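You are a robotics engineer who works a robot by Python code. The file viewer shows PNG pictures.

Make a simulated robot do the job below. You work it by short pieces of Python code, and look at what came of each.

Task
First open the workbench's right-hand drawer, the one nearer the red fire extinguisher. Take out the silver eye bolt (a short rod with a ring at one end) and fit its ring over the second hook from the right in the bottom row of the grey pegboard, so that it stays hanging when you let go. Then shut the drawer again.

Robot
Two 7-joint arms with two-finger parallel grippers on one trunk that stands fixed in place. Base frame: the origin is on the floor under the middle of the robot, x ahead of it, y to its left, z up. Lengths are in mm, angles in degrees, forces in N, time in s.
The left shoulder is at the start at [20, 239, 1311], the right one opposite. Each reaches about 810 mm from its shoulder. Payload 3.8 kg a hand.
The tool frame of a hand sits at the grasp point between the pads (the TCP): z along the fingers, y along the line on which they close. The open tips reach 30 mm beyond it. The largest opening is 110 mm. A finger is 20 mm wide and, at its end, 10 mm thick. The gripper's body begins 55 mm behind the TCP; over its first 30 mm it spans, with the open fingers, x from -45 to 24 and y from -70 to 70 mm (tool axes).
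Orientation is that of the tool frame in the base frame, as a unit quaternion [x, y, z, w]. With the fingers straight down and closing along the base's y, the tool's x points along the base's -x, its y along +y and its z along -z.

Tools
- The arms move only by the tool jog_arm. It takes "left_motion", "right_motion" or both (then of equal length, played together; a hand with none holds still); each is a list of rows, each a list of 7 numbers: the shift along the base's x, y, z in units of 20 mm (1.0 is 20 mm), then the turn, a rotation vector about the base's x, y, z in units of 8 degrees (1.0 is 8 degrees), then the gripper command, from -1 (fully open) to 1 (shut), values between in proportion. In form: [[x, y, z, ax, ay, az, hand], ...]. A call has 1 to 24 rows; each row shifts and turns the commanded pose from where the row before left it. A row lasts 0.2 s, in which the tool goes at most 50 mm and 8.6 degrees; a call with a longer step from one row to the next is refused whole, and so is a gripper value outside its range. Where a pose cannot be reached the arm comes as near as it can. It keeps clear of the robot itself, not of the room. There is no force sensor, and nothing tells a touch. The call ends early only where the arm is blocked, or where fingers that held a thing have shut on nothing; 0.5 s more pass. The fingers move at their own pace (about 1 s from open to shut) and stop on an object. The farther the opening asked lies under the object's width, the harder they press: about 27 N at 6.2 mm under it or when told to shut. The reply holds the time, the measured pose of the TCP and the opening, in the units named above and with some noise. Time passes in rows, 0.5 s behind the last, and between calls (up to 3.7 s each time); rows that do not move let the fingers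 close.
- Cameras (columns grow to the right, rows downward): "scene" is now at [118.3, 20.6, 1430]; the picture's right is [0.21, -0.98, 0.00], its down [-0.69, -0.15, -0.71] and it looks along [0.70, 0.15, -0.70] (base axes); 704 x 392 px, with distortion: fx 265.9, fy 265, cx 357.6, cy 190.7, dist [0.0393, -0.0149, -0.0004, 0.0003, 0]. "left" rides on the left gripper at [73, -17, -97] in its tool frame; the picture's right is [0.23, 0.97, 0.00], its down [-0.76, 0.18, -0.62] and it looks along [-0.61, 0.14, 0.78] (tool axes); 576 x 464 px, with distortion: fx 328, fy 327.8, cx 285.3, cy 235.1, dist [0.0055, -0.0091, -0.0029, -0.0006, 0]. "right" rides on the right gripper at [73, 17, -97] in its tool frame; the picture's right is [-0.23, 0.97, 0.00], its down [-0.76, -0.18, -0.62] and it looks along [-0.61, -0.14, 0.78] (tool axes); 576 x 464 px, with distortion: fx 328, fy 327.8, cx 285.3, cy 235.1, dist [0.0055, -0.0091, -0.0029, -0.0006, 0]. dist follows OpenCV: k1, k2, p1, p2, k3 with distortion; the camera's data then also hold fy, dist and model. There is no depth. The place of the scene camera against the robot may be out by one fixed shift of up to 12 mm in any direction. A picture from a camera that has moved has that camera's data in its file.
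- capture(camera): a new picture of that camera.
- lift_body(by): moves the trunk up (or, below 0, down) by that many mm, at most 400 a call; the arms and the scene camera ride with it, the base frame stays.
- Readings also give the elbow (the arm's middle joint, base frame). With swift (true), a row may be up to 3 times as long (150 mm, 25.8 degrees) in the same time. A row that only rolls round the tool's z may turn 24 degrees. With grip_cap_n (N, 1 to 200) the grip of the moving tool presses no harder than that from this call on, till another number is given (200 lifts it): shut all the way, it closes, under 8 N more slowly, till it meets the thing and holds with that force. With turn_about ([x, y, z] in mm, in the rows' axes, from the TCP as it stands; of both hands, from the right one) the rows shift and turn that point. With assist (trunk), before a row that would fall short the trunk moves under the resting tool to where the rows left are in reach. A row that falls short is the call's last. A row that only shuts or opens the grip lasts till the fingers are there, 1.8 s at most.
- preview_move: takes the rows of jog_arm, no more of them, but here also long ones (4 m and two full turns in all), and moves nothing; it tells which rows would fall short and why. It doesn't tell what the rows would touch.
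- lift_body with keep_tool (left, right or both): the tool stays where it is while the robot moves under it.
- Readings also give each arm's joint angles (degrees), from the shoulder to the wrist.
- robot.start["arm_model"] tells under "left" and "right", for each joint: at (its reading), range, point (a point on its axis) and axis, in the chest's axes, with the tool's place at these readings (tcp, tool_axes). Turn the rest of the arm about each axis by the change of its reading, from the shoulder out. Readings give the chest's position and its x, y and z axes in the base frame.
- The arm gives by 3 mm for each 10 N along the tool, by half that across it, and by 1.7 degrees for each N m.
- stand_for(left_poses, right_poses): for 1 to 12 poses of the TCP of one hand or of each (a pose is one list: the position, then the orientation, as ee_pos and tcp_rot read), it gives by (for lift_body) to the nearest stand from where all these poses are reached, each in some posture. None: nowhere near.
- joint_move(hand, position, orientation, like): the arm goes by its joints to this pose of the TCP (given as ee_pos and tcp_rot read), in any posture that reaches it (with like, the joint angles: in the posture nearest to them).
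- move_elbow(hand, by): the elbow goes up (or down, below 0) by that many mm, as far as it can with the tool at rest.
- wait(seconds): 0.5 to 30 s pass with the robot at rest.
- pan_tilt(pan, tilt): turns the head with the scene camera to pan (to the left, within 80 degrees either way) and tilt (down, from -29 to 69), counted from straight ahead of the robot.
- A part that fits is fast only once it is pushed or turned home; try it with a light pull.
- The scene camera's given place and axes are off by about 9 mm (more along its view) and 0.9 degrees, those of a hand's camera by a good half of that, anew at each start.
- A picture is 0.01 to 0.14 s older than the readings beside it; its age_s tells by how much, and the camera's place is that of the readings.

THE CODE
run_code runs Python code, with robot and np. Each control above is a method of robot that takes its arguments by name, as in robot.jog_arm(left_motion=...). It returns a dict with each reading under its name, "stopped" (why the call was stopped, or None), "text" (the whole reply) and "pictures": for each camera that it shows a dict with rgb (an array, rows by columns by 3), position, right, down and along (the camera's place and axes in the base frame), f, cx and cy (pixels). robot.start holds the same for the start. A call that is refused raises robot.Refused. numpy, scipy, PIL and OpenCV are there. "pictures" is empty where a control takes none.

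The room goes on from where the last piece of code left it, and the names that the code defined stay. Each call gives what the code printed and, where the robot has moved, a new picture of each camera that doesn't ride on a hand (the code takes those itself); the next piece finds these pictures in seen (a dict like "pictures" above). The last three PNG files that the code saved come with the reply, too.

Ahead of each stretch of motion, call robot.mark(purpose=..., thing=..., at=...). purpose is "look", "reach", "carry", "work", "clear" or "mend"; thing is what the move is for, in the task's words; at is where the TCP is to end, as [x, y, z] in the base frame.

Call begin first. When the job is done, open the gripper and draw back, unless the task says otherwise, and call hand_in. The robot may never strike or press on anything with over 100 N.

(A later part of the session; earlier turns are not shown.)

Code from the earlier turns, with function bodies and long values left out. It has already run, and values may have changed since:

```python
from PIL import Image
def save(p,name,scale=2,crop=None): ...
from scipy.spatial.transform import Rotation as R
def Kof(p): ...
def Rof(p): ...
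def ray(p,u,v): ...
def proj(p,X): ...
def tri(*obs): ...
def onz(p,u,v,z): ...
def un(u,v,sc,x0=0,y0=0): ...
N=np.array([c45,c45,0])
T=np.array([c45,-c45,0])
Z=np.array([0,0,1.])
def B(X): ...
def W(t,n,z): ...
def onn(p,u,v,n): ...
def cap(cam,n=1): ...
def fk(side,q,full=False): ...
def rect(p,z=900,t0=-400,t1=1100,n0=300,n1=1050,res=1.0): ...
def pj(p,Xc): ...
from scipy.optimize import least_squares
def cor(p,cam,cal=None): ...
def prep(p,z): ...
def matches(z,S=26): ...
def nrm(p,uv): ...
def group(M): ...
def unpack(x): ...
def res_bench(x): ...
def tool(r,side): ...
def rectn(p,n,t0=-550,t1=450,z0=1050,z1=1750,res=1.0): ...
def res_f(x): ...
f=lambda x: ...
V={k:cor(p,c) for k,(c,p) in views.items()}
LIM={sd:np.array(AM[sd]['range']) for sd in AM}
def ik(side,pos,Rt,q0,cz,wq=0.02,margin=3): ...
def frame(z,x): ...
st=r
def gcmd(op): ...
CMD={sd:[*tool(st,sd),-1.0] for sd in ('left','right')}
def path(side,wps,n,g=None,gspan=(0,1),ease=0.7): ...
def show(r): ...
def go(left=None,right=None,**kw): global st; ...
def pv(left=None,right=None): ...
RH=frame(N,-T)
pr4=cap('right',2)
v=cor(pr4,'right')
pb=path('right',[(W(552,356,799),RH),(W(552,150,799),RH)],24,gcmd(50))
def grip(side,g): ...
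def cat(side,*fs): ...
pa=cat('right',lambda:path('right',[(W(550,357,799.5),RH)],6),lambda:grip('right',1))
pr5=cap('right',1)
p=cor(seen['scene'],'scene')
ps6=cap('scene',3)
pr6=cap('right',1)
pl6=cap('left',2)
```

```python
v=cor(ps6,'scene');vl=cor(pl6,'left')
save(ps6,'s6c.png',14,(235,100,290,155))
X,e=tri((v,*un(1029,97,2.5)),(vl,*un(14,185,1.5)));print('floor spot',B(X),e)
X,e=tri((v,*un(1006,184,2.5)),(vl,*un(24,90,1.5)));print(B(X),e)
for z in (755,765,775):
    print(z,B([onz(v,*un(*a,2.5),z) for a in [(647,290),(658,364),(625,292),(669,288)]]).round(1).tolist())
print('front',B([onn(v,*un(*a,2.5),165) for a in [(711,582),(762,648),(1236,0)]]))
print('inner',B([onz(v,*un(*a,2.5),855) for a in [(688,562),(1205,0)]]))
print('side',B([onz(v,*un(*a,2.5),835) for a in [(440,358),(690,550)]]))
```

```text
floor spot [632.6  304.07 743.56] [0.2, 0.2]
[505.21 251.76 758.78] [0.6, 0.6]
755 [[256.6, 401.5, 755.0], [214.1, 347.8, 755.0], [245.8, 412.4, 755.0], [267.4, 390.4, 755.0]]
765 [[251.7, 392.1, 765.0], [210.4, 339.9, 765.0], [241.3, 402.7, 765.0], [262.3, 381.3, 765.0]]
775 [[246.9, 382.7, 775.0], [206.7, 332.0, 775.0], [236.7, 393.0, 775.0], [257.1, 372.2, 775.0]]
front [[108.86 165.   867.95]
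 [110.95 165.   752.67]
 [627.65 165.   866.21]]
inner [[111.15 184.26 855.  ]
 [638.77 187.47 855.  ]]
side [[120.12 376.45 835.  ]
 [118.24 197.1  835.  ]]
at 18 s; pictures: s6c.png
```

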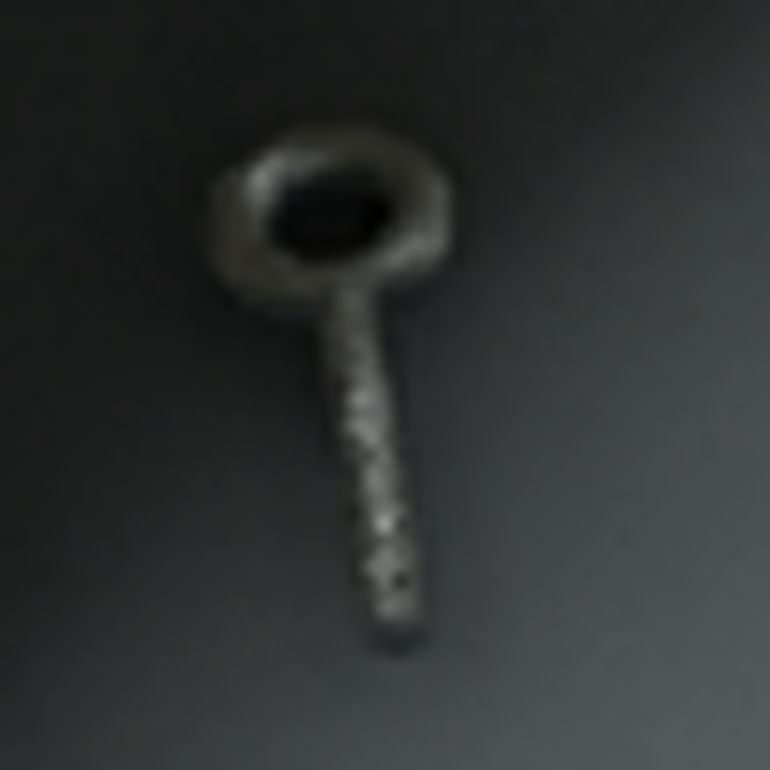

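```python
def bdir(yaw): return np.sin(np.radians(yaw))*T+np.cos(np.radians(yaw))*N
def Rgrasp(al,yaw=38.4):
    d=bdir(yaw);a=np.radians(al); return frame(-Z*np.cos(a)+d*np.sin(a),d)
def info(side,q,cz):
    P=fk(side,q,True)[2]+[0,0,cz]; return 'q',q.round(),'elbow',B(P[3]).round(),'wrist',B(P[5]).round()
q=np.array(st['left_joint angles']);q[6]+=187
for pos,Rt,cz in [(W(200,285,1120),Rgrasp(0),1030),(W(210,250,900),Rgrasp(20),1030),(W(225,270,768),Rgrasp(20),1030),(W(225,270,768),Rgrasp(20),1250)]:
    q,e=ik('left',pos,Rt,q,cz); print(round(e,1),*info('left',q,cz))
def Rhang(pitch,yaw):
    a=np.radians(pitch); return frame(bdir(yaw)*np.cos(a)-Z*np.sin(a),Z)
for n in (940,950,960,965,970):
    Rt=Rhang(8,14);pos=W(52,n,1355)
    q2,e=ik('left',pos,Rt,q,1380); print(n,round(e,1),*info('left',q2,1380))
    print(robot.stand_for(left_poses=[[*pos,*R.from_matrix(Rt).as_quat()]])['text'])
```

```text
0.0 q [ 164.    9. -135.   95.  -18.   80.   52.] elbow [ -98.  280. 1334.] wrist [ 200.  285. 1310.]
0.0 q [ 167.  -18. -142.  127.  -27.   20.   74.] elbow [  -7.  163. 1317.] wrist [ 170.  199. 1079.]
0.1 q [ 132.  -14. -144.  122. -101.   31.  137.] elbow [  85.  290. 1220.] wrist [185. 219. 947.]
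0.0 q [  82.   -4. -144.   97. -133.   52.  137.] elbow [  96.  378. 1184.] wrist [185. 219. 947.]
940 0.0 q [ 110.   44. -144.   44. -159.   20.  112.] elbow [-135.  500. 1441.] wrist [   6.  757. 1381.]
by: None
950 0.0 q [ 107.   41. -144.   37. -155.   16.  110.] elbow [-120.  501. 1430.] wrist [   6.  767. 1381.]
by: None
960 0.1 q [ 103.   38. -144.   28. -146.   11.  103.] elbow [-102.  500. 1415.] wrist [   6.  777. 1381.]
by: None
965 0.2 q [  99.   36. -144.   21. -131.    8.   91.] elbow [ -88.  499. 1401.] wrist [   6.  782. 1381.]
by: None
970 2.8 q [  95.   34. -139.   13. -104.    6.   60.] elbow [ -74.  497. 1384.] wrist [   6.  785. 1381.]
by: None
at 18 s; pictures: scene
```

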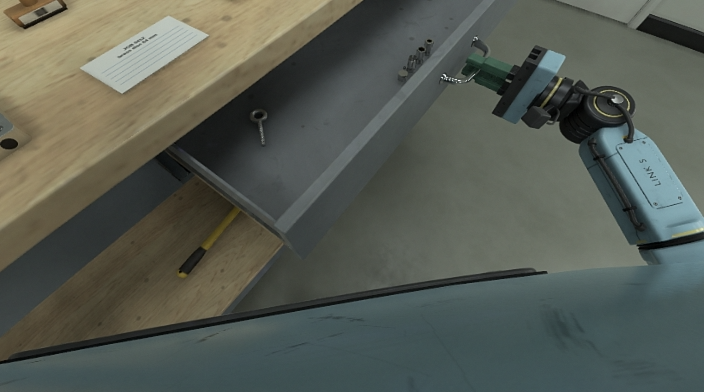

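```python
for n in (700,800,850,880,900,920,930):
    Rt=Rhang(8,14);pos=W(52,n,1355)
    print(n,robot.stand_for(left_poses=[[*pos,*R.from_matrix(Rt).as_quat()]])['text'], robot.stand_for(left_poses=[[*W(52,n,1100),*R.from_matrix(Rt).as_quat()]])['text'])
for n in (940,950,960,965):
    print(n,robot.stand_for(left_poses=[[*W(52,n,1005),*R.from_matrix(Rt).as_quat()]])['text'])
Rmid=frame(-Z,[0,-1,0])
for zz,n in ((1005,950),(1005,963),(1355,950)):
    pv(left=path('left',[(W(100,450,1278),Rmid),(W(100,450,1278),Rgrasp(0)),(W(52,750,zz),Rt),(W(52,n,zz),Rt)],24))
```

```text
700 by: 100.0 by: 0.0
800 by: 200.0 by: 0.0
850 by: 300.0 by: 100.0
880 by: 300.0 by: 100.0
900 by: 300.0 by: 100.0
920 by: 300.0 by: 100.0
930 by: 300.0 by: 100.0
940 by: None
950 by: None
960 by: None
965 by: None
max step 107.861630524155 17.27886746908375
left hand would fall short: row 20, 21, 22 (row 20: joint 3, 5 at its end (1 is at the shoulder); short by 21.0 mm and 2.0 degrees; another posture of the arm reaches the last pose; with assist the robot looks for a place from which the rows are in reach)
max step 108.41948843037562 17.40520186622794
left hand would fall short: row 20, 21, 22 (row 20: joint 3, 5 at its end (1 is at the shoulder); short by 30.0 mm and 2.0 degrees; another posture of the arm reaches the last pose; with assist the robot looks for a place from which the rows are in reach)
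max step 81.86974361484893 17.27886746908375
left hand would fall short: row 22, 23, 24 (row 22: the arm is stretched; short by 34.0 mm and 0.0 degrees; the last pose is in reach with the trunk moved by 200.0 mm; with assist the robot looks for a place from which the rows are in reach)
at 18 s; pictures: scene
```

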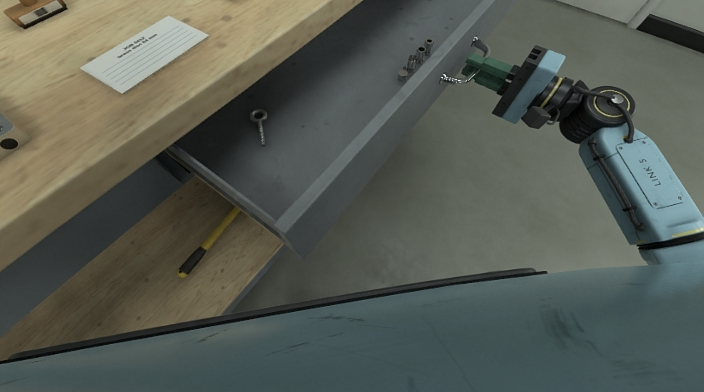

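```python
def scan(side,pos,Rt,cz,q3s=range(-140,1,20),seeds=None):
    out=[]
    pos_=np.array(pos)-[0,0,cz];lo,hi=LIM[side].T
    for q3 in q3s:
        seenq=[]
        for q5,q6,q7 in [(-60,60,60),(60,60,-60),(60,-60,-60),(-60,-60,60),(-140,60,140),(140,-60,-140)]:
            def f(q):
                p,Rm=fk(side,q); return np.r_[p-pos_,np.degrees(R.from_matrix(Rm@Rt.T).as_rotvec())*3,(q[2]-q3)*1.]
            so=least_squares(f,[70,20,q3,70,q5,q6,q7],bounds=(lo,hi),max_nfev=60)
            if np.linalg.norm(so.fun)<1 and all(np.abs(so.x-a).max()>5 for a in seenq):
                seenq.append(so.x); print(*info(side,so.x,cz)); out.append(so.x)
    return out
print('grasp 1250');_=scan('left',W(225,270,768),Rgrasp(20),1250,range(-140,-59,20))
print('mid 1250');_=scan('left',W(215,260,920),Rgrasp(20),1250,range(-140,-59,20))
print('hover 1250');_=scan('left',W(200,285,1120),Rgrasp(0),1250,range(-140,-59,20))
print('hover 1030');_=scan('left',W(200,285,1120),Rgrasp(0),1030,range(-140,-59,20))
```

```text
grasp 1250
q [  80.   -1. -140.   97. -134.   55.  133.] elbow [  82.  389. 1171.] wrist [185. 219. 947.]
q [  80.   -1. -140.   97.   46.  -55.  -47.] elbow [  82.  389. 1171.] wrist [185. 219. 947.]
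q [  65.   12. -120.   97. -143.   69.  115.] elbow [  18.  413. 1102.] wrist [185. 219. 947.]
q [  65.   12. -120.   97.   37.  -69.  -65.] elbow [  19.  413. 1102.] wrist [185. 219. 947.]
q [  49.   17. -100.   97. -153.   78.  100.] elbow [ -36.  399. 1040.] wrist [185. 219. 947.]
q [  49.   17. -100.   97.   27.  -78.  -80.] elbow [ -36.  399. 1040.] wrist [185. 219. 947.]
q [  33.   17.  -80.   97. -164.   84.   84.] elbow [-77. 358. 989.] wrist [185. 219. 947.]
q [ 33.  17. -80.  97.  16. -84. -96.] elbow [-78. 356. 988.] wrist [185. 219. 947.]
q [  17.   12.  -60.   97.    2.  -87. -113.] elbow [-106.  288.  948.] wrist [185. 219. 947.]
mid 1250
q [ 111.   -6. -140.  120. -117.   49.  141.] elbow [  98.  362. 1344.] wrist [ 175.  209. 1099.]
q [ 111.   -6. -140.  120.   63.  -49.  -39.] elbow [  98.  362. 1344.] wrist [ 175.  209. 1099.]
q [  90.   12. -120.  120. -124.   75.  124.] elbow [  42.  440. 1235.] wrist [ 175.  209. 1099.]
q [  90.   12. -120.  120.   56.  -75.  -56.] elbow [  42.  440. 1235.] wrist [ 175.  209. 1099.]
q [  69.   19. -100.  120. -134.   92.  110.] elbow [  -5.  446. 1134.] wrist [ 175.  209. 1099.]
q [  69.   19. -100.  120.   46.  -92.  -70.] elbow [  -5.  446. 1134.] wrist [ 175.  209. 1099.]
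q [  49.   19.  -80.  120. -148.  106.   94.] elbow [ -42.  408. 1046.] wrist [ 175.  209. 1099.]
q [  49.   19.  -80.  120.   32. -106.  -86.] elbow [ -42.  408. 1046.] wrist [ 175.  209. 1099.]
q [  28.   12.  -60.  120.   13. -115. -109.] elbow [-69. 328. 973.] wrist [ 175.  209. 1099.]
hover 1250
q [ 146.    5. -140.  117.  -36.   44.   67.] elbow [ -21.  329. 1506.] wrist [ 200.  285. 1310.]
q [ 146.    5. -140.  117.  144.  -44. -113.] elbow [ -21.  329. 1506.] wrist [ 200.  285. 1310.]
q [ 128.   20. -120.  117.  -62.   63.   87.] elbow [ -36.  423. 1432.] wrist [ 200.  285. 1310.]
q [ 128.   20. -120.  117.  118.  -63.  -93.] elbow [ -36.  422. 1432.] wrist [ 200.  285. 1310.]
q [ 110.   26. -100.  117.  -74.   81.   95.] elbow [ -34.  467. 1348.] wrist [ 200.  285. 1310.]
q [ 110.   26. -100.  117.  106.  -81.  -85.] elbow [ -34.  467. 1348.] wrist [ 200.  285. 1310.]
q [ 91.  26. -80. 117. -84.  99.  98.] elbow [ -23.  478. 1261.] wrist [ 200.  285. 1310.]
q [ 91.  26. -80. 117.  96. -99. -82.] elbow [ -23.  478. 1261.] wrist [ 200.  285. 1310.]
hover 1030
q [ 167.    6. -140.   95.  -13.   79.   48.] elbow [ -97.  259. 1339.] wrist [ 200.  285. 1310.]
q [ 154.   17. -120.   95.  -31.   86.   65.] elbow [ -94.  340. 1306.] wrist [ 200.  285. 1310.]
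q [ 154.   17. -120.   95.  149.  -86. -115.] elbow [ -94.  340. 1306.] wrist [ 200.  285. 1310.]
q [ 139.   22. -100.   95.  -45.   96.   78.] elbow [ -73.  397. 1259.] wrist [ 200.  285. 1310.]
q [ 139.   22. -100.   95.  135.  -96. -102.] elbow [ -73.  397. 1259.] wrist [ 200.  285. 1310.]
q [123.  22. -80.  95. -56. 108.  88.] elbow [ -39.  430. 1204.] wrist [ 200.  285. 1310.]
q [ 123.   22.  -80.   95.  124. -108.  -92.] elbow [ -39.  430. 1204.] wrist [ 200.  285. 1310.]
at 18 s; pictures: none, as the robot has not moved
```

```python
def jm(side,pos,Rt,like):
    global st
    st=robot.joint_move(hand=side,position=list(map(float,pos)),orientation=R.from_matrix(Rt).as_quat().tolist(),like=list(map(float,like)))
    CMD[side]=[np.array(pos),Rt,CMD[side][2]];show(st)
robot.mark(purpose='reach',thing='silver eye bolt',at=W(205,290,1100).tolist())
try:
    jm('left',W(205,290,1100),Rgrasp(0),[139,21,-105,97,132,-92,-100])
    pl7=cap('left',3);save(pl7,'l7.png',2)
except robot.Refused as e: print(e)
```

```text
t 23.3 stopped None chest [1.3, -0.3, 1030.6]
left B [ 205.84  289.84 1099.4 ] err [ 0.48 -0.7  -0.6 ] [-0.24  0.1  -0.06] open 109.9 q [133.9, 22.8, -97.4, 96.9, 131.2, -95.3, -100.0] elbowB [ -68.  413. 1243.]
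right B [550.69 123.46 797.4 ] err [ 1.52  0.54 -2.1 ] [-0.16  0.24  0.1 ] open 11.5 q [-1.3, 38.4, 2.8, 100.2, -61.0, 41.6, -167.0] elbowB [ 340. -280.  780.]
at 23 s; pictures: scene, l7.png
```

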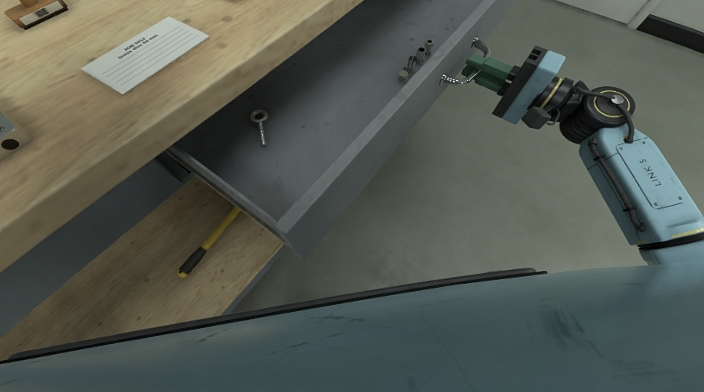

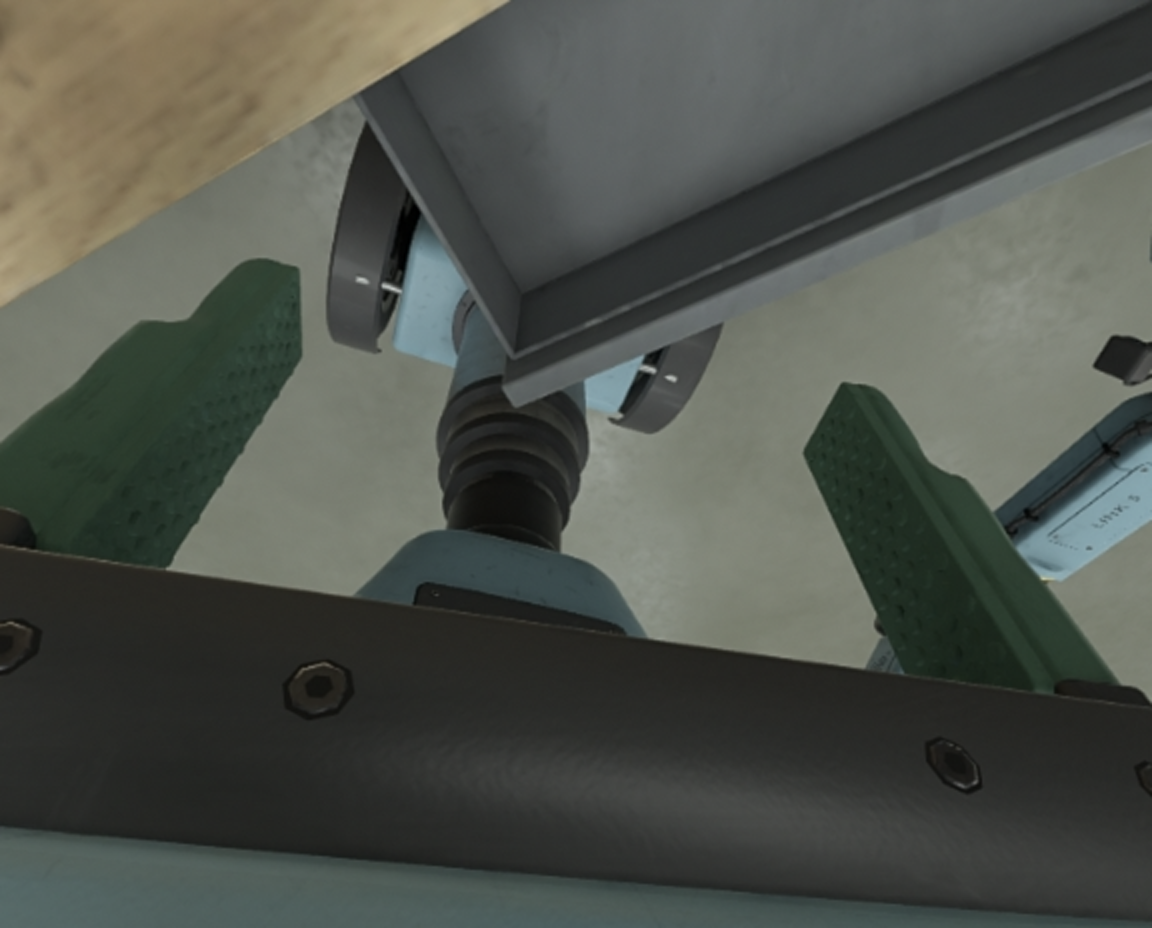

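```python
ps7=cap('scene',3);v=cor(ps7,'scene');vl=cor(pl7,'left');print(vl['position'])
for a,b in [((711,582),(516,407)),((688,562),(502,390))]:
    X,e=tri((v,*un(*a,2.5)),(vl,*un(*b,2)));print('front top corner',B(X),X,e)
def axd(p,u,v):
    o,d=ray(p,u,v);k=-(o[:2]@d[:2])/(d[:2]@d[:2]);X=o+k*d;return round(np.linalg.norm(X[:2])),round(X[2])
print([axd(vl,*un(*a,2)) for a in [(436,435),(590,445),(447,520),(562,535),(450,385)]])
def onx(p,u,v,x):
    o,d=ray(p,u,v);return o+d*(x-o[0])/d[0]
for x in (80,100,115): print(x,[onx(vl,*un(*a,2),x).round() for a in [(500,537),(418,584),(625,630)]])
for a,b in [((25,885),(418,584)),((1335,672),(625,630))]:
    print([onx(v,*un(*a,2.5),x).round() for x in (102,105,108)])
for z in (735,745): print('floor',z,B([onz(vl,*un(*a,2),z) for a in [(521,293),(400,72),(1150,0)]]))
for z in (820,830,840): print('wall top',z,B([onz(vl,*un(*a,2),z) for a in [(514,350),(359,95),(353,99),(1150,76)]]).round().tolist(),B([onz(v,*un(*a,2.5),z) for a in [(440,358),(690,550)]]).round().tolist())
print('bench edge',B([onz(vl,*un(*a,2),900) for a in [(0,305),(508,0)]]))
save(ps7,'s7c.png',8,(440,25,660,160))
```

```text
[ 415.89   85.37 1191.49]
front top corner [110.86 170.33 855.19] [198.83  42.05 855.19] [0.6, 0.6]
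front top corner [110.48 184.42 855.9 ] [208.53  52.28 855.9 ] [0.6, 0.6]
[(81, 639), (83, 628), (53, 754), (53, 759), (80, 539)]
80 [array([ 80.,  19., 845.]), array([ 80.,  69., 905.]), array([ 80., -76., 906.])]
100 [array([100.,  23., 866.]), array([100.,  70., 923.]), array([100., -66., 923.])]
115 [array([115.,  26., 881.]), array([115.,  71., 935.]), array([115., -59., 935.])]
[array([ 102.,   27., 1082.]), array([ 105.,   56., 1055.]), array([ 108.,   85., 1028.])]
[array([ 102.,  -43., 1079.]), array([ 105.,  -63., 1051.]), array([ 108.,  -82., 1022.])]
floor 735 [[118.22 189.59 735.  ]
 [118.64 342.81 735.  ]
 [525.56 189.19 735.  ]]
floor 745 [[120.75 193.21 745.  ]
 [121.16 343.06 745.  ]
 [519.17 192.81 745.  ]]
wall top 820 [[118.0, 189.0, 820.0], [116.0, 346.0, 820.0], [112.0, 345.0, 820.0], [473.0, 185.0, 820.0]] [[122.0, 394.0, 820.0], [120.0, 205.0, 820.0]]
wall top 830 [[121.0, 193.0, 830.0], [119.0, 346.0, 830.0], [116.0, 346.0, 830.0], [466.0, 190.0, 830.0]] [[121.0, 383.0, 830.0], [119.0, 200.0, 830.0]]
wall top 840 [[124.0, 198.0, 840.0], [122.0, 346.0, 840.0], [119.0, 346.0, 840.0], [460.0, 194.0, 840.0]] [[119.0, 372.0, 840.0], [118.0, 195.0, 840.0]]
bench edge [[-63.96 349.38 900.  ]
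 [208.2  348.88 900.  ]]
at 23 s; pictures: s7c.png
```

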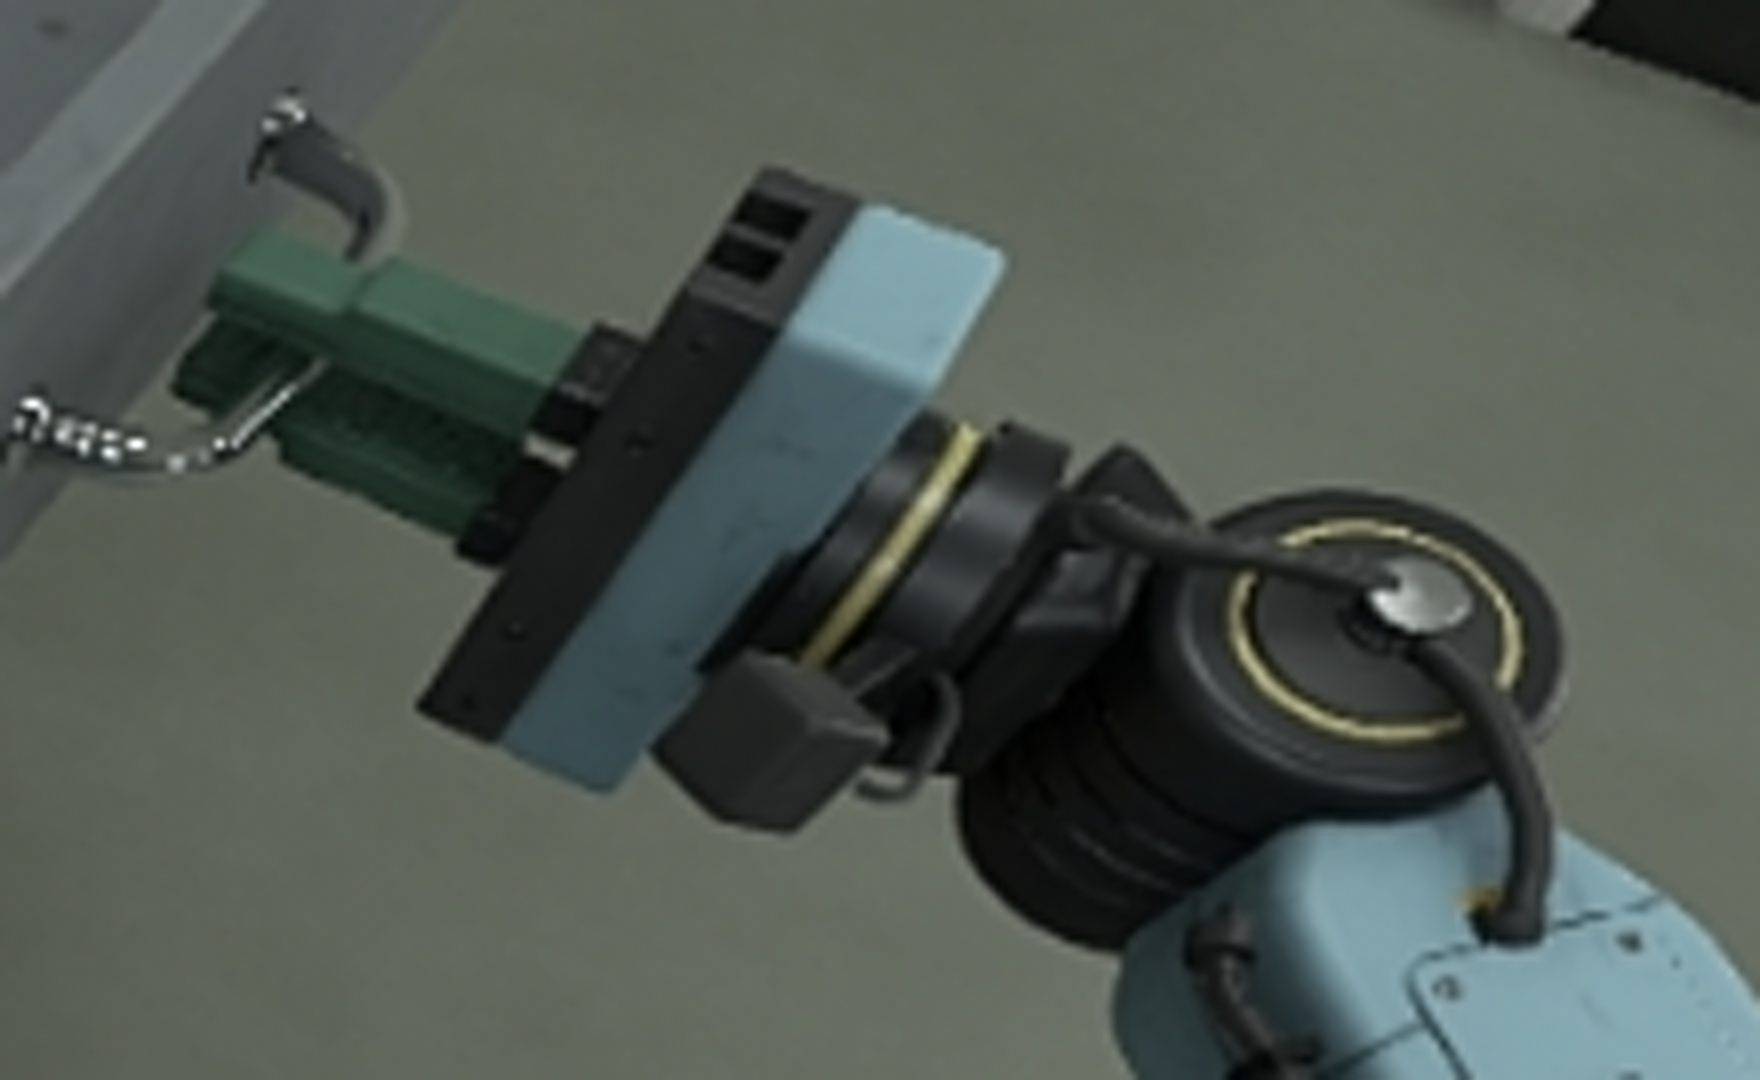

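```python
robot.mark(purpose='work',thing='right-hand drawer',at=W(550,22,799.5).tolist())
pa=path('right',[(W(550,22,800),RH)],9);pv(right=pa)
go(right=pa,grip_cap_n=18)
ps8=cap('scene',3);save(ps8,'s8.png',2.5);pr8=cap('right',1);save(pr8,'r8.png',1.5);pl8=cap('left',3);save(pl8,'l8.png',2)
```

```text
max step 14.5970249720704 0.0
every row is in reach
t 25.4 stopped None chest [1.2, -0.2, 1030.7]
left B [ 205.84  289.42 1099.2 ] err [ 0.18 -1.   -0.8 ] [-0.24  0.1  -0.06] open 109.9 q [133.9, 22.9, -97.4, 96.9, 131.3, -95.3, -100.0] elbowB [ -68.  413. 1241.]
right B [549.92  23.97 797.6 ] err [ 1.33  1.45 -2.4 ] [-0.25  0.45  0.1 ] open 11.5 q [-14.4, 35.3, 22.8, 102.6, -58.5, 56.3, -168.5] elbowB [ 297. -320.  772.]
at 25 s; pictures: scene, s8.png, r8.png, l8.png
```

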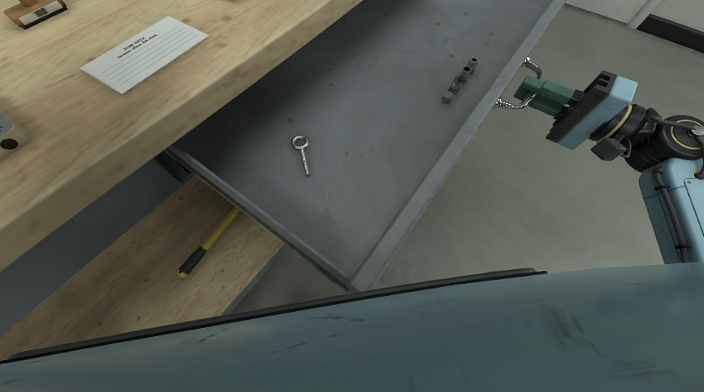

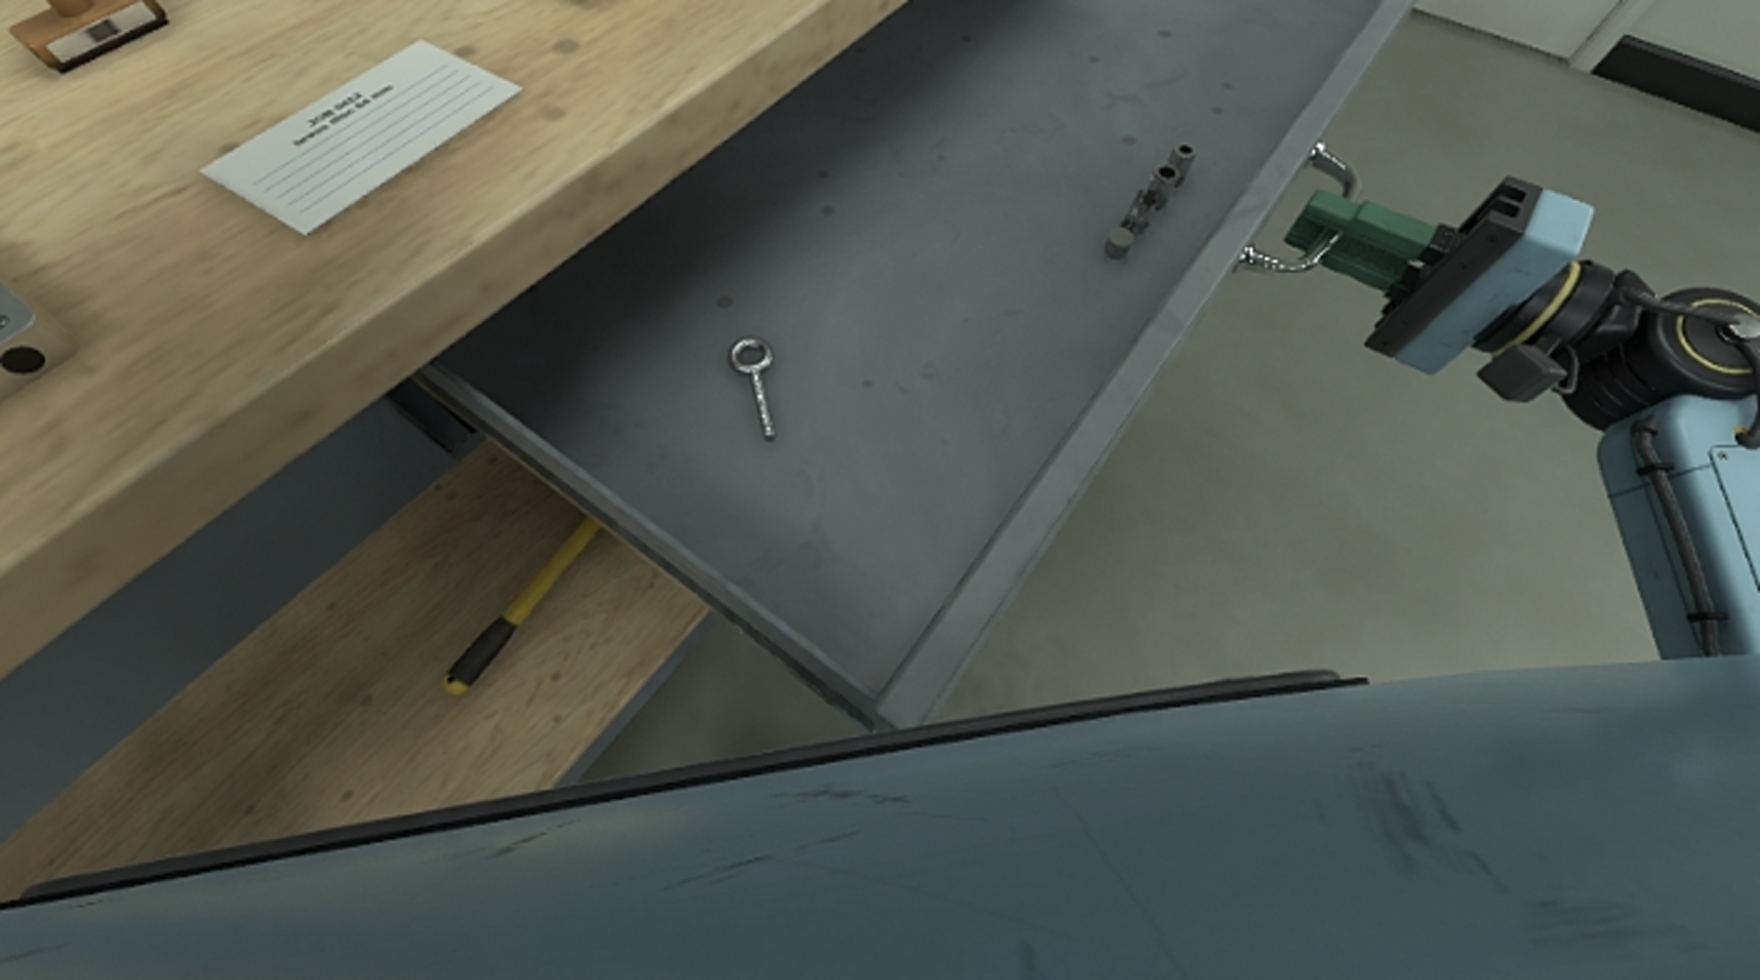

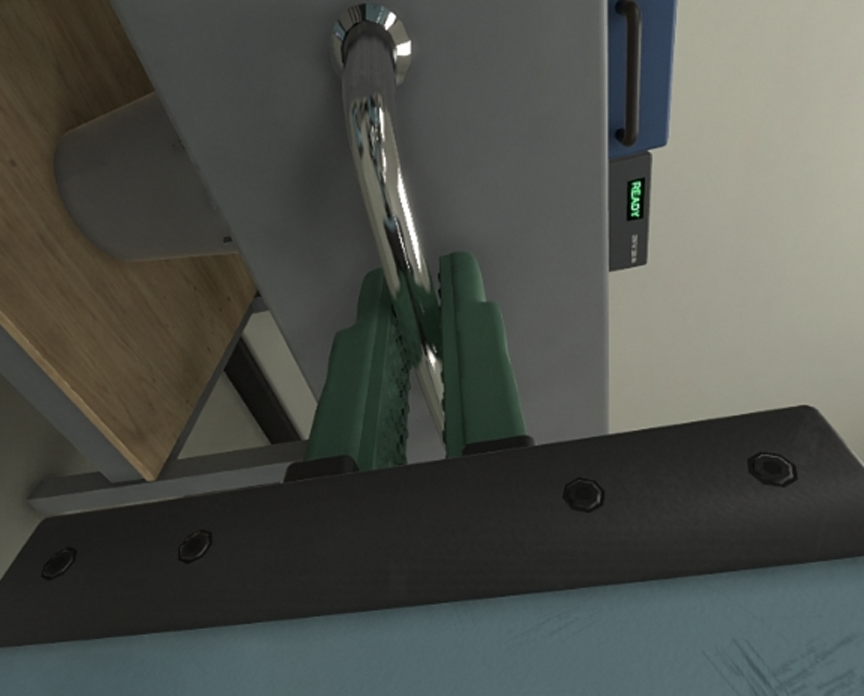

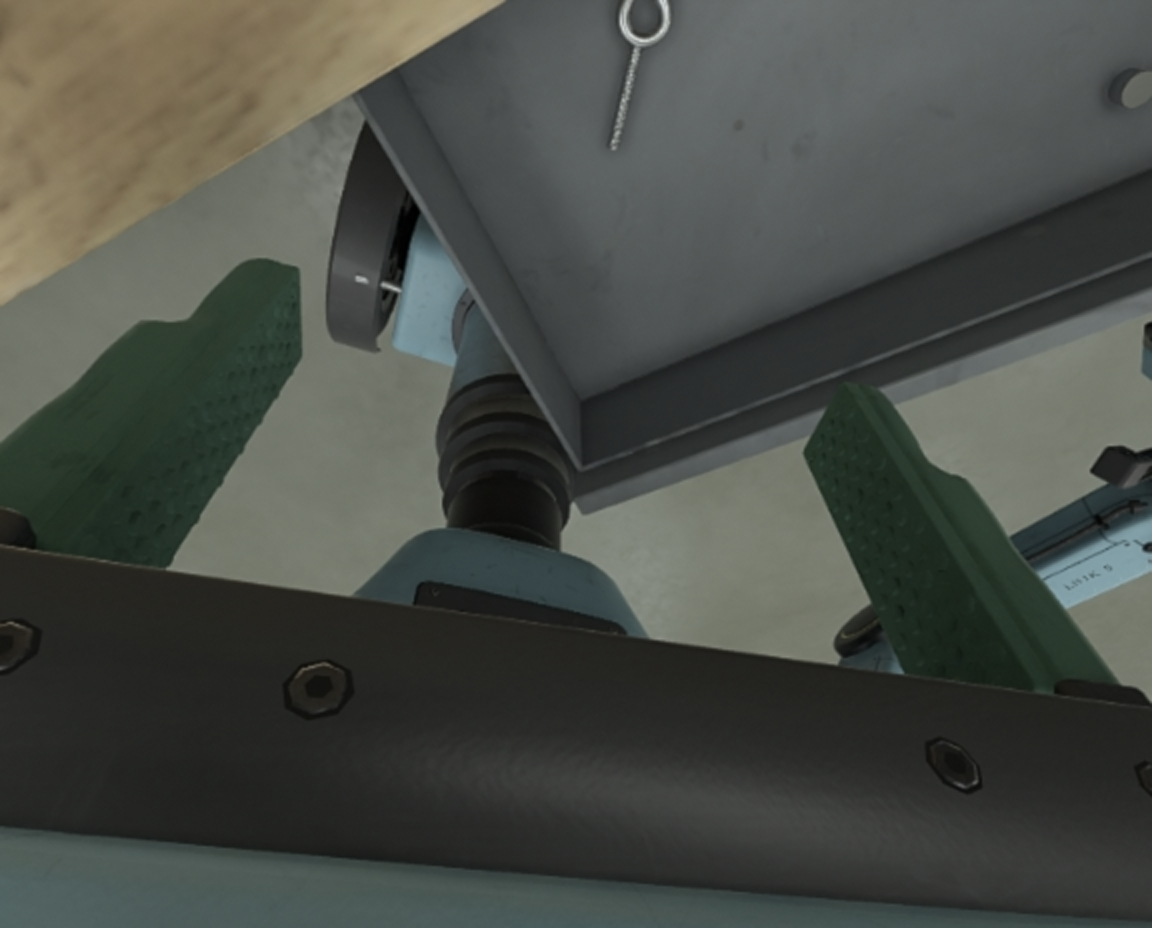

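```python
v=cor(ps8,'scene');vl=cor(pl8,'left')
for nm,a,b in [('ring',(751,355),(644,18)),('end',(770,438),(613,150)),('spot',(867,383),(739,125)),('neck',(755,372),(638,46))]:
    X,e=tri((v,*un(*a,2.5)),(vl,*un(*b,2)));print(nm,B(X),e)
a=rect(v,748,200,300,235,335,.125)[0];b=rect(vl,748,200,300,235,335,.125)[0]
Image.fromarray(np.hstack([a,b])).save('b8.png')
```

```text
ring [259.21 305.88 751.01] [0.2, 0.2]
end [216.91 251.64 749.8 ] [0.2, 0.2]
spot [292.06 229.99 744.75] [0.1, 0.1]
neck [251.14 295.1  749.08] [0.1, 0.1]
at 25 s; pictures: b8.png
```

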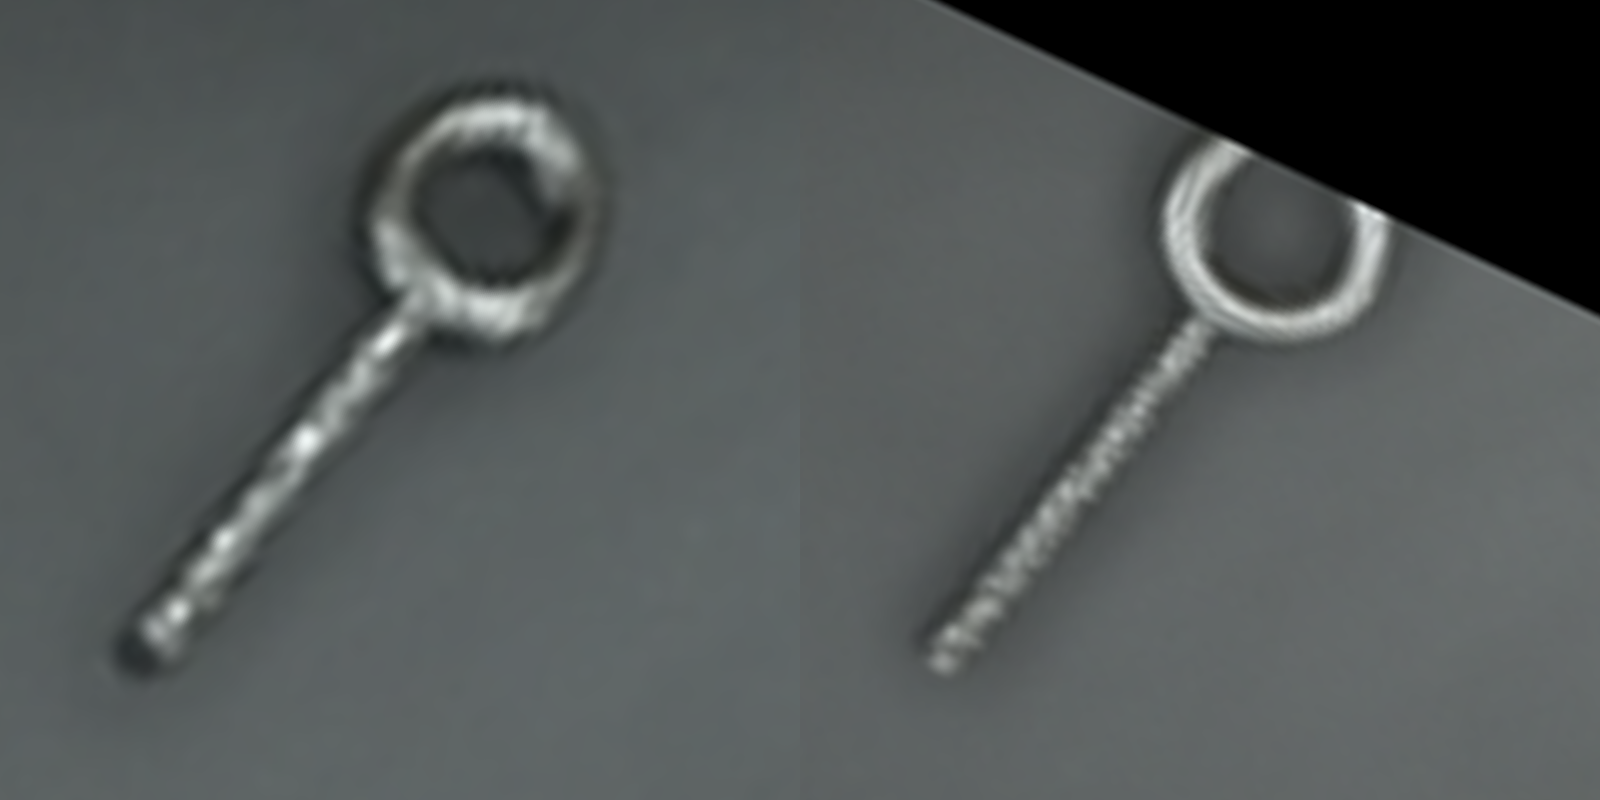

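```python
robot.mark(purpose='clear',thing='right-hand drawer handle',at=W(550,-28,800).tolist())
pa=cat('right',lambda:grip('right',gcmd(50)),lambda:path('right',[(W(550,-28,800),RH)],4));pv(right=pa)
go(right=pa,grip_cap_n=200)
save(cap('right'),'r9.png',1.5)
```

```text
max step 15.842253804929818 0.0
every row is in reach
t 27.3 stopped None chest [0.6, -0.3, 1030.0]
left B [ 205.27  289.98 1101.4 ] err [ 0.18 -0.2   1.4 ] [-0.24  0.1  -0.06] open 109.9 q [133.9, 22.8, -97.3, 96.9, 131.3, -95.4, -100.0] elbowB [ -68.  413. 1241.]
right B [550.91 -27.22 799.9 ] err [ 1.19 -0.09 -0.1 ] [-0.28  0.38  0.03] open 50.6 q [-18.3, 32.9, 32.4, 101.7, -57.4, 65.1, -168.7] elbowB [ 275. -329.  773.]
at 27 s; pictures: scene, r9.png
```

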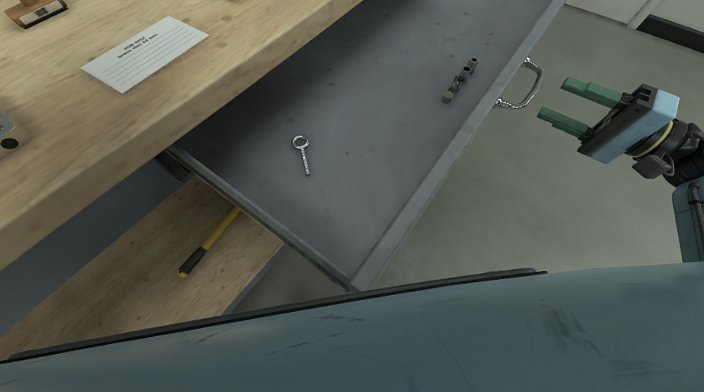

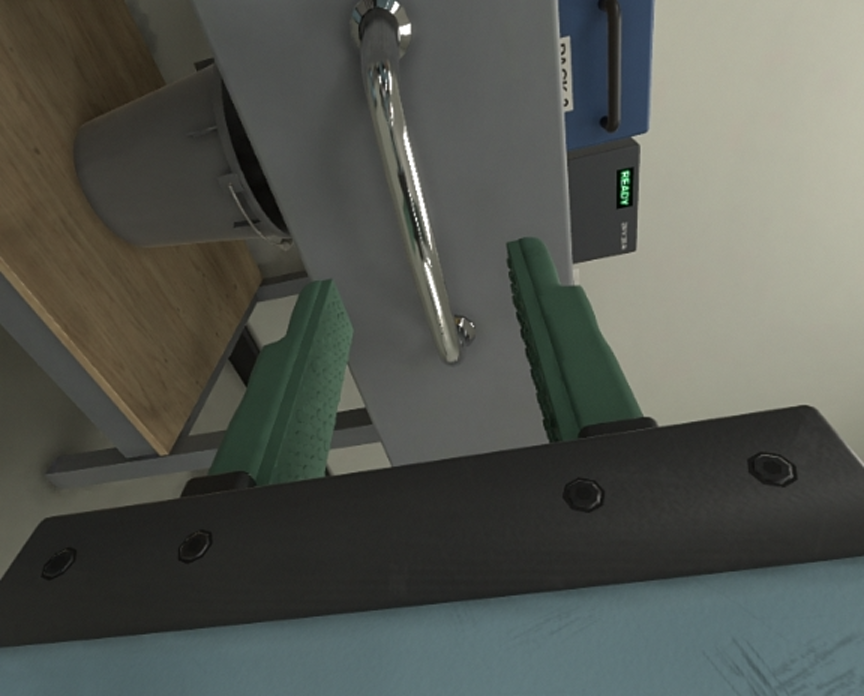

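```python
robot.mark(purpose='reach',thing='silver eye bolt',at=W(205,290,1100).tolist())
st=robot.lift_body(by=350,keep_tool='left')
CMD['right'][0]=np.array(st['right_ee_pos']);show(st)
pl9=cap('left',2);save(pl9,'l9.png',1.5)
```

```text
t 33.1 stopped None chest [-0.0, 0.5, 1380.3]
left B [ 204.78  288.92 1099.5 ] err [-0.92 -0.6  -0.5 ] [-0.24  0.1  -0.18] open 109.9 q [104.6, 18.2, -123.2, 114.5, 91.7, -58.3, -81.7] elbowB [   8.  453. 1445.]
right B [ 551.05  -27.93 1150.3 ] err [0. 0. 0.] [-0.28  0.38  0.03] open 50.6 q [-18.3, 33.0, 32.2, 101.6, -57.2, 65.0, -169.0] elbowB [ 273. -331. 1123.]
at 33 s; pictures: scene, l9.png
```

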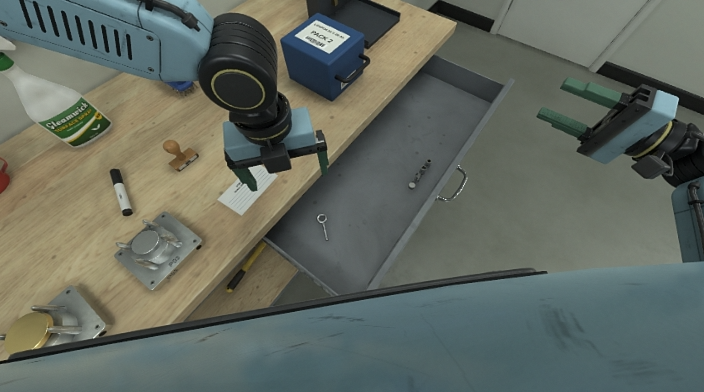

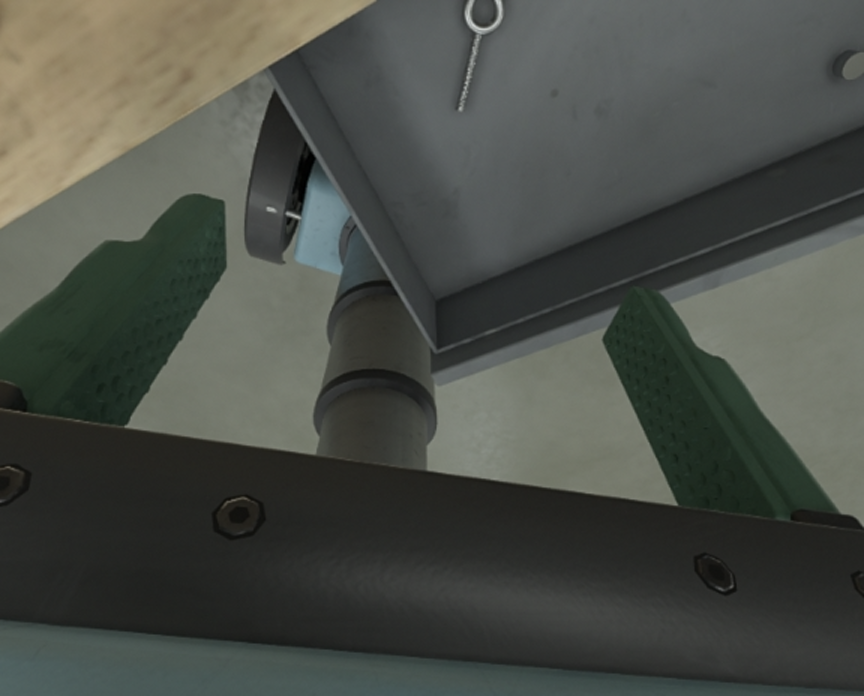

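```python
import itertools
def box(x,y,z,n=7): return np.array(list(itertools.product(np.linspace(*x,n),np.linspace(*y,n),np.linspace(*z,n))))
Rc=np.array([[0.23,0.97,0],[-0.76,0.18,-0.62],[-0.61,0.14,0.78]]).T
parts={'body':box((-24,24),(-75,75),(-112,-55)),'bump':box((-45,24),(-70,70),(-85,-55)),'cam':box((-22,22),(-22,22),(-34,3))@Rc.T+[73,-17,-97],'wrist':box((-50,50),(-50,50),(-235,-140))}
AL=18;C=W(259.7,307,748);d=bdir(38);RG=Rgrasp(AL,38)
G0=C-46*d-30*RG[:,2];print(B(G0))
pre=G0+45*Z-4*d
pa=path('left',[(W(212,255,930),RG),(pre,RG)],13,gcmd(30),(0,.7));pv(left=pa)
def poses(side,rows):
    p,Rm=CMD[side][0].copy(),CMD[side][1]
    for r_ in rows:
        p=p+np.array(r_[:3])*20;Rm=R.from_rotvec(np.radians(np.array(r_[3:6])*8)).as_matrix()@Rm;yield p,Rm
for p,Rm in list(poses('left',pa[0]))[5:]+[(G0,RG)]:
    o=[]
    for k,P in parts.items():
        Q=B(P@Rm.T+p);a=Q[Q[:,2]<910];b=Q[Q[:,2]<845]
        o.append((k,round(a[:,1].max()) if len(a) else None,round(b[:,0].min()) if len(b) else None))
    print(B(p).round(),o)
pv(left=path('left',[(W(212,255,930),RG),(G0,RG)],13))
```

```text
[225.67 263.45 776.53]
max step 29.05153695463133 3.003602710696561
every row is in reach
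[209. 258. 974.] [('body', None, None), ('bump', None, None), ('cam', None, None), ('wrist', None, None)]
[211. 256. 950.] [('body', None, None), ('bump', None, None), ('cam', None, None), ('wrist', None, None)]
[212. 255. 923.] [('body', None, None), ('bump', None, None), ('cam', None, None), ('wrist', None, None)]
[215. 255. 895.] [('body', None, None), ('bump', None, None), ('cam', None, None), ('wrist', None, None)]
[218. 256. 866.] [('body', None, None), ('bump', 261, None), ('cam', None, None), ('wrist', None, None)]
[220. 258. 844.] [('body', 308, None), ('bump', 305, None), ('cam', None, None), ('wrist', None, None)]
[222. 259. 829.] [('body', 310, None), ('bump', 307, None), ('cam', None, None), ('wrist', None, None)]
[223. 260. 822.] [('body', 311, None), ('bump', 308, None), ('cam', None, None), ('wrist', None, None)]
[226. 263. 777.] [('body', 314, 138), ('bump', 311, 128), ('cam', 342, None), ('wrist', 260, None)]
max step 33.56164754728881 3.4828204309644986
every row is in reach
at 33 s; pictures: scene
```

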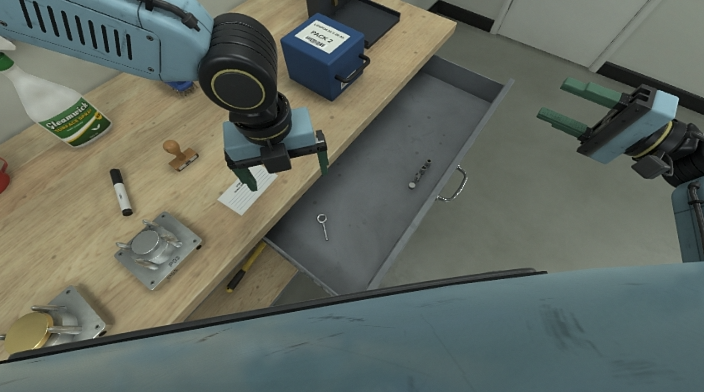

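```python
AL=20;RG=Rgrasp(AL,38);G0=C-46*d-30*RG[:,2];pre=G0+38*Z-3*d
robot.mark(purpose='reach',thing='silver eye bolt',at=G0.tolist())
go(left=path('left',[(W(212,255,930),RG),(pre,RG)],13,gcmd(28),(0,.7)))
pl10=cap('left',3);save(pl10,'l10.png',2);ps10=cap('scene',3);save(ps10,'s10.png',6,(230,140,420,300))
st10=st
```

```text
t 36.1 stopped None chest [-0.0, 0.6, 1380.4]
left B [222.81 259.72 814.7 ] err [-0.7  -0.12  0.51] [ 0.03 -0.07  0.11] open 28.9 q [56.5, 5.4, -124.9, 79.6, 33.0, -59.5, -63.0] elbowB [  26.  375. 1186.]
right B [ 550.91  -27.93 1150.7 ] err [-0.1  0.1  0.4] [-0.28  0.38  0.03] open 50.6 q [-18.3, 33.0, 32.2, 101.6, -57.2, 65.0, -168.9] elbowB [ 273. -331. 1123.]
at 36 s; pictures: scene, l10.png, s10.png
```

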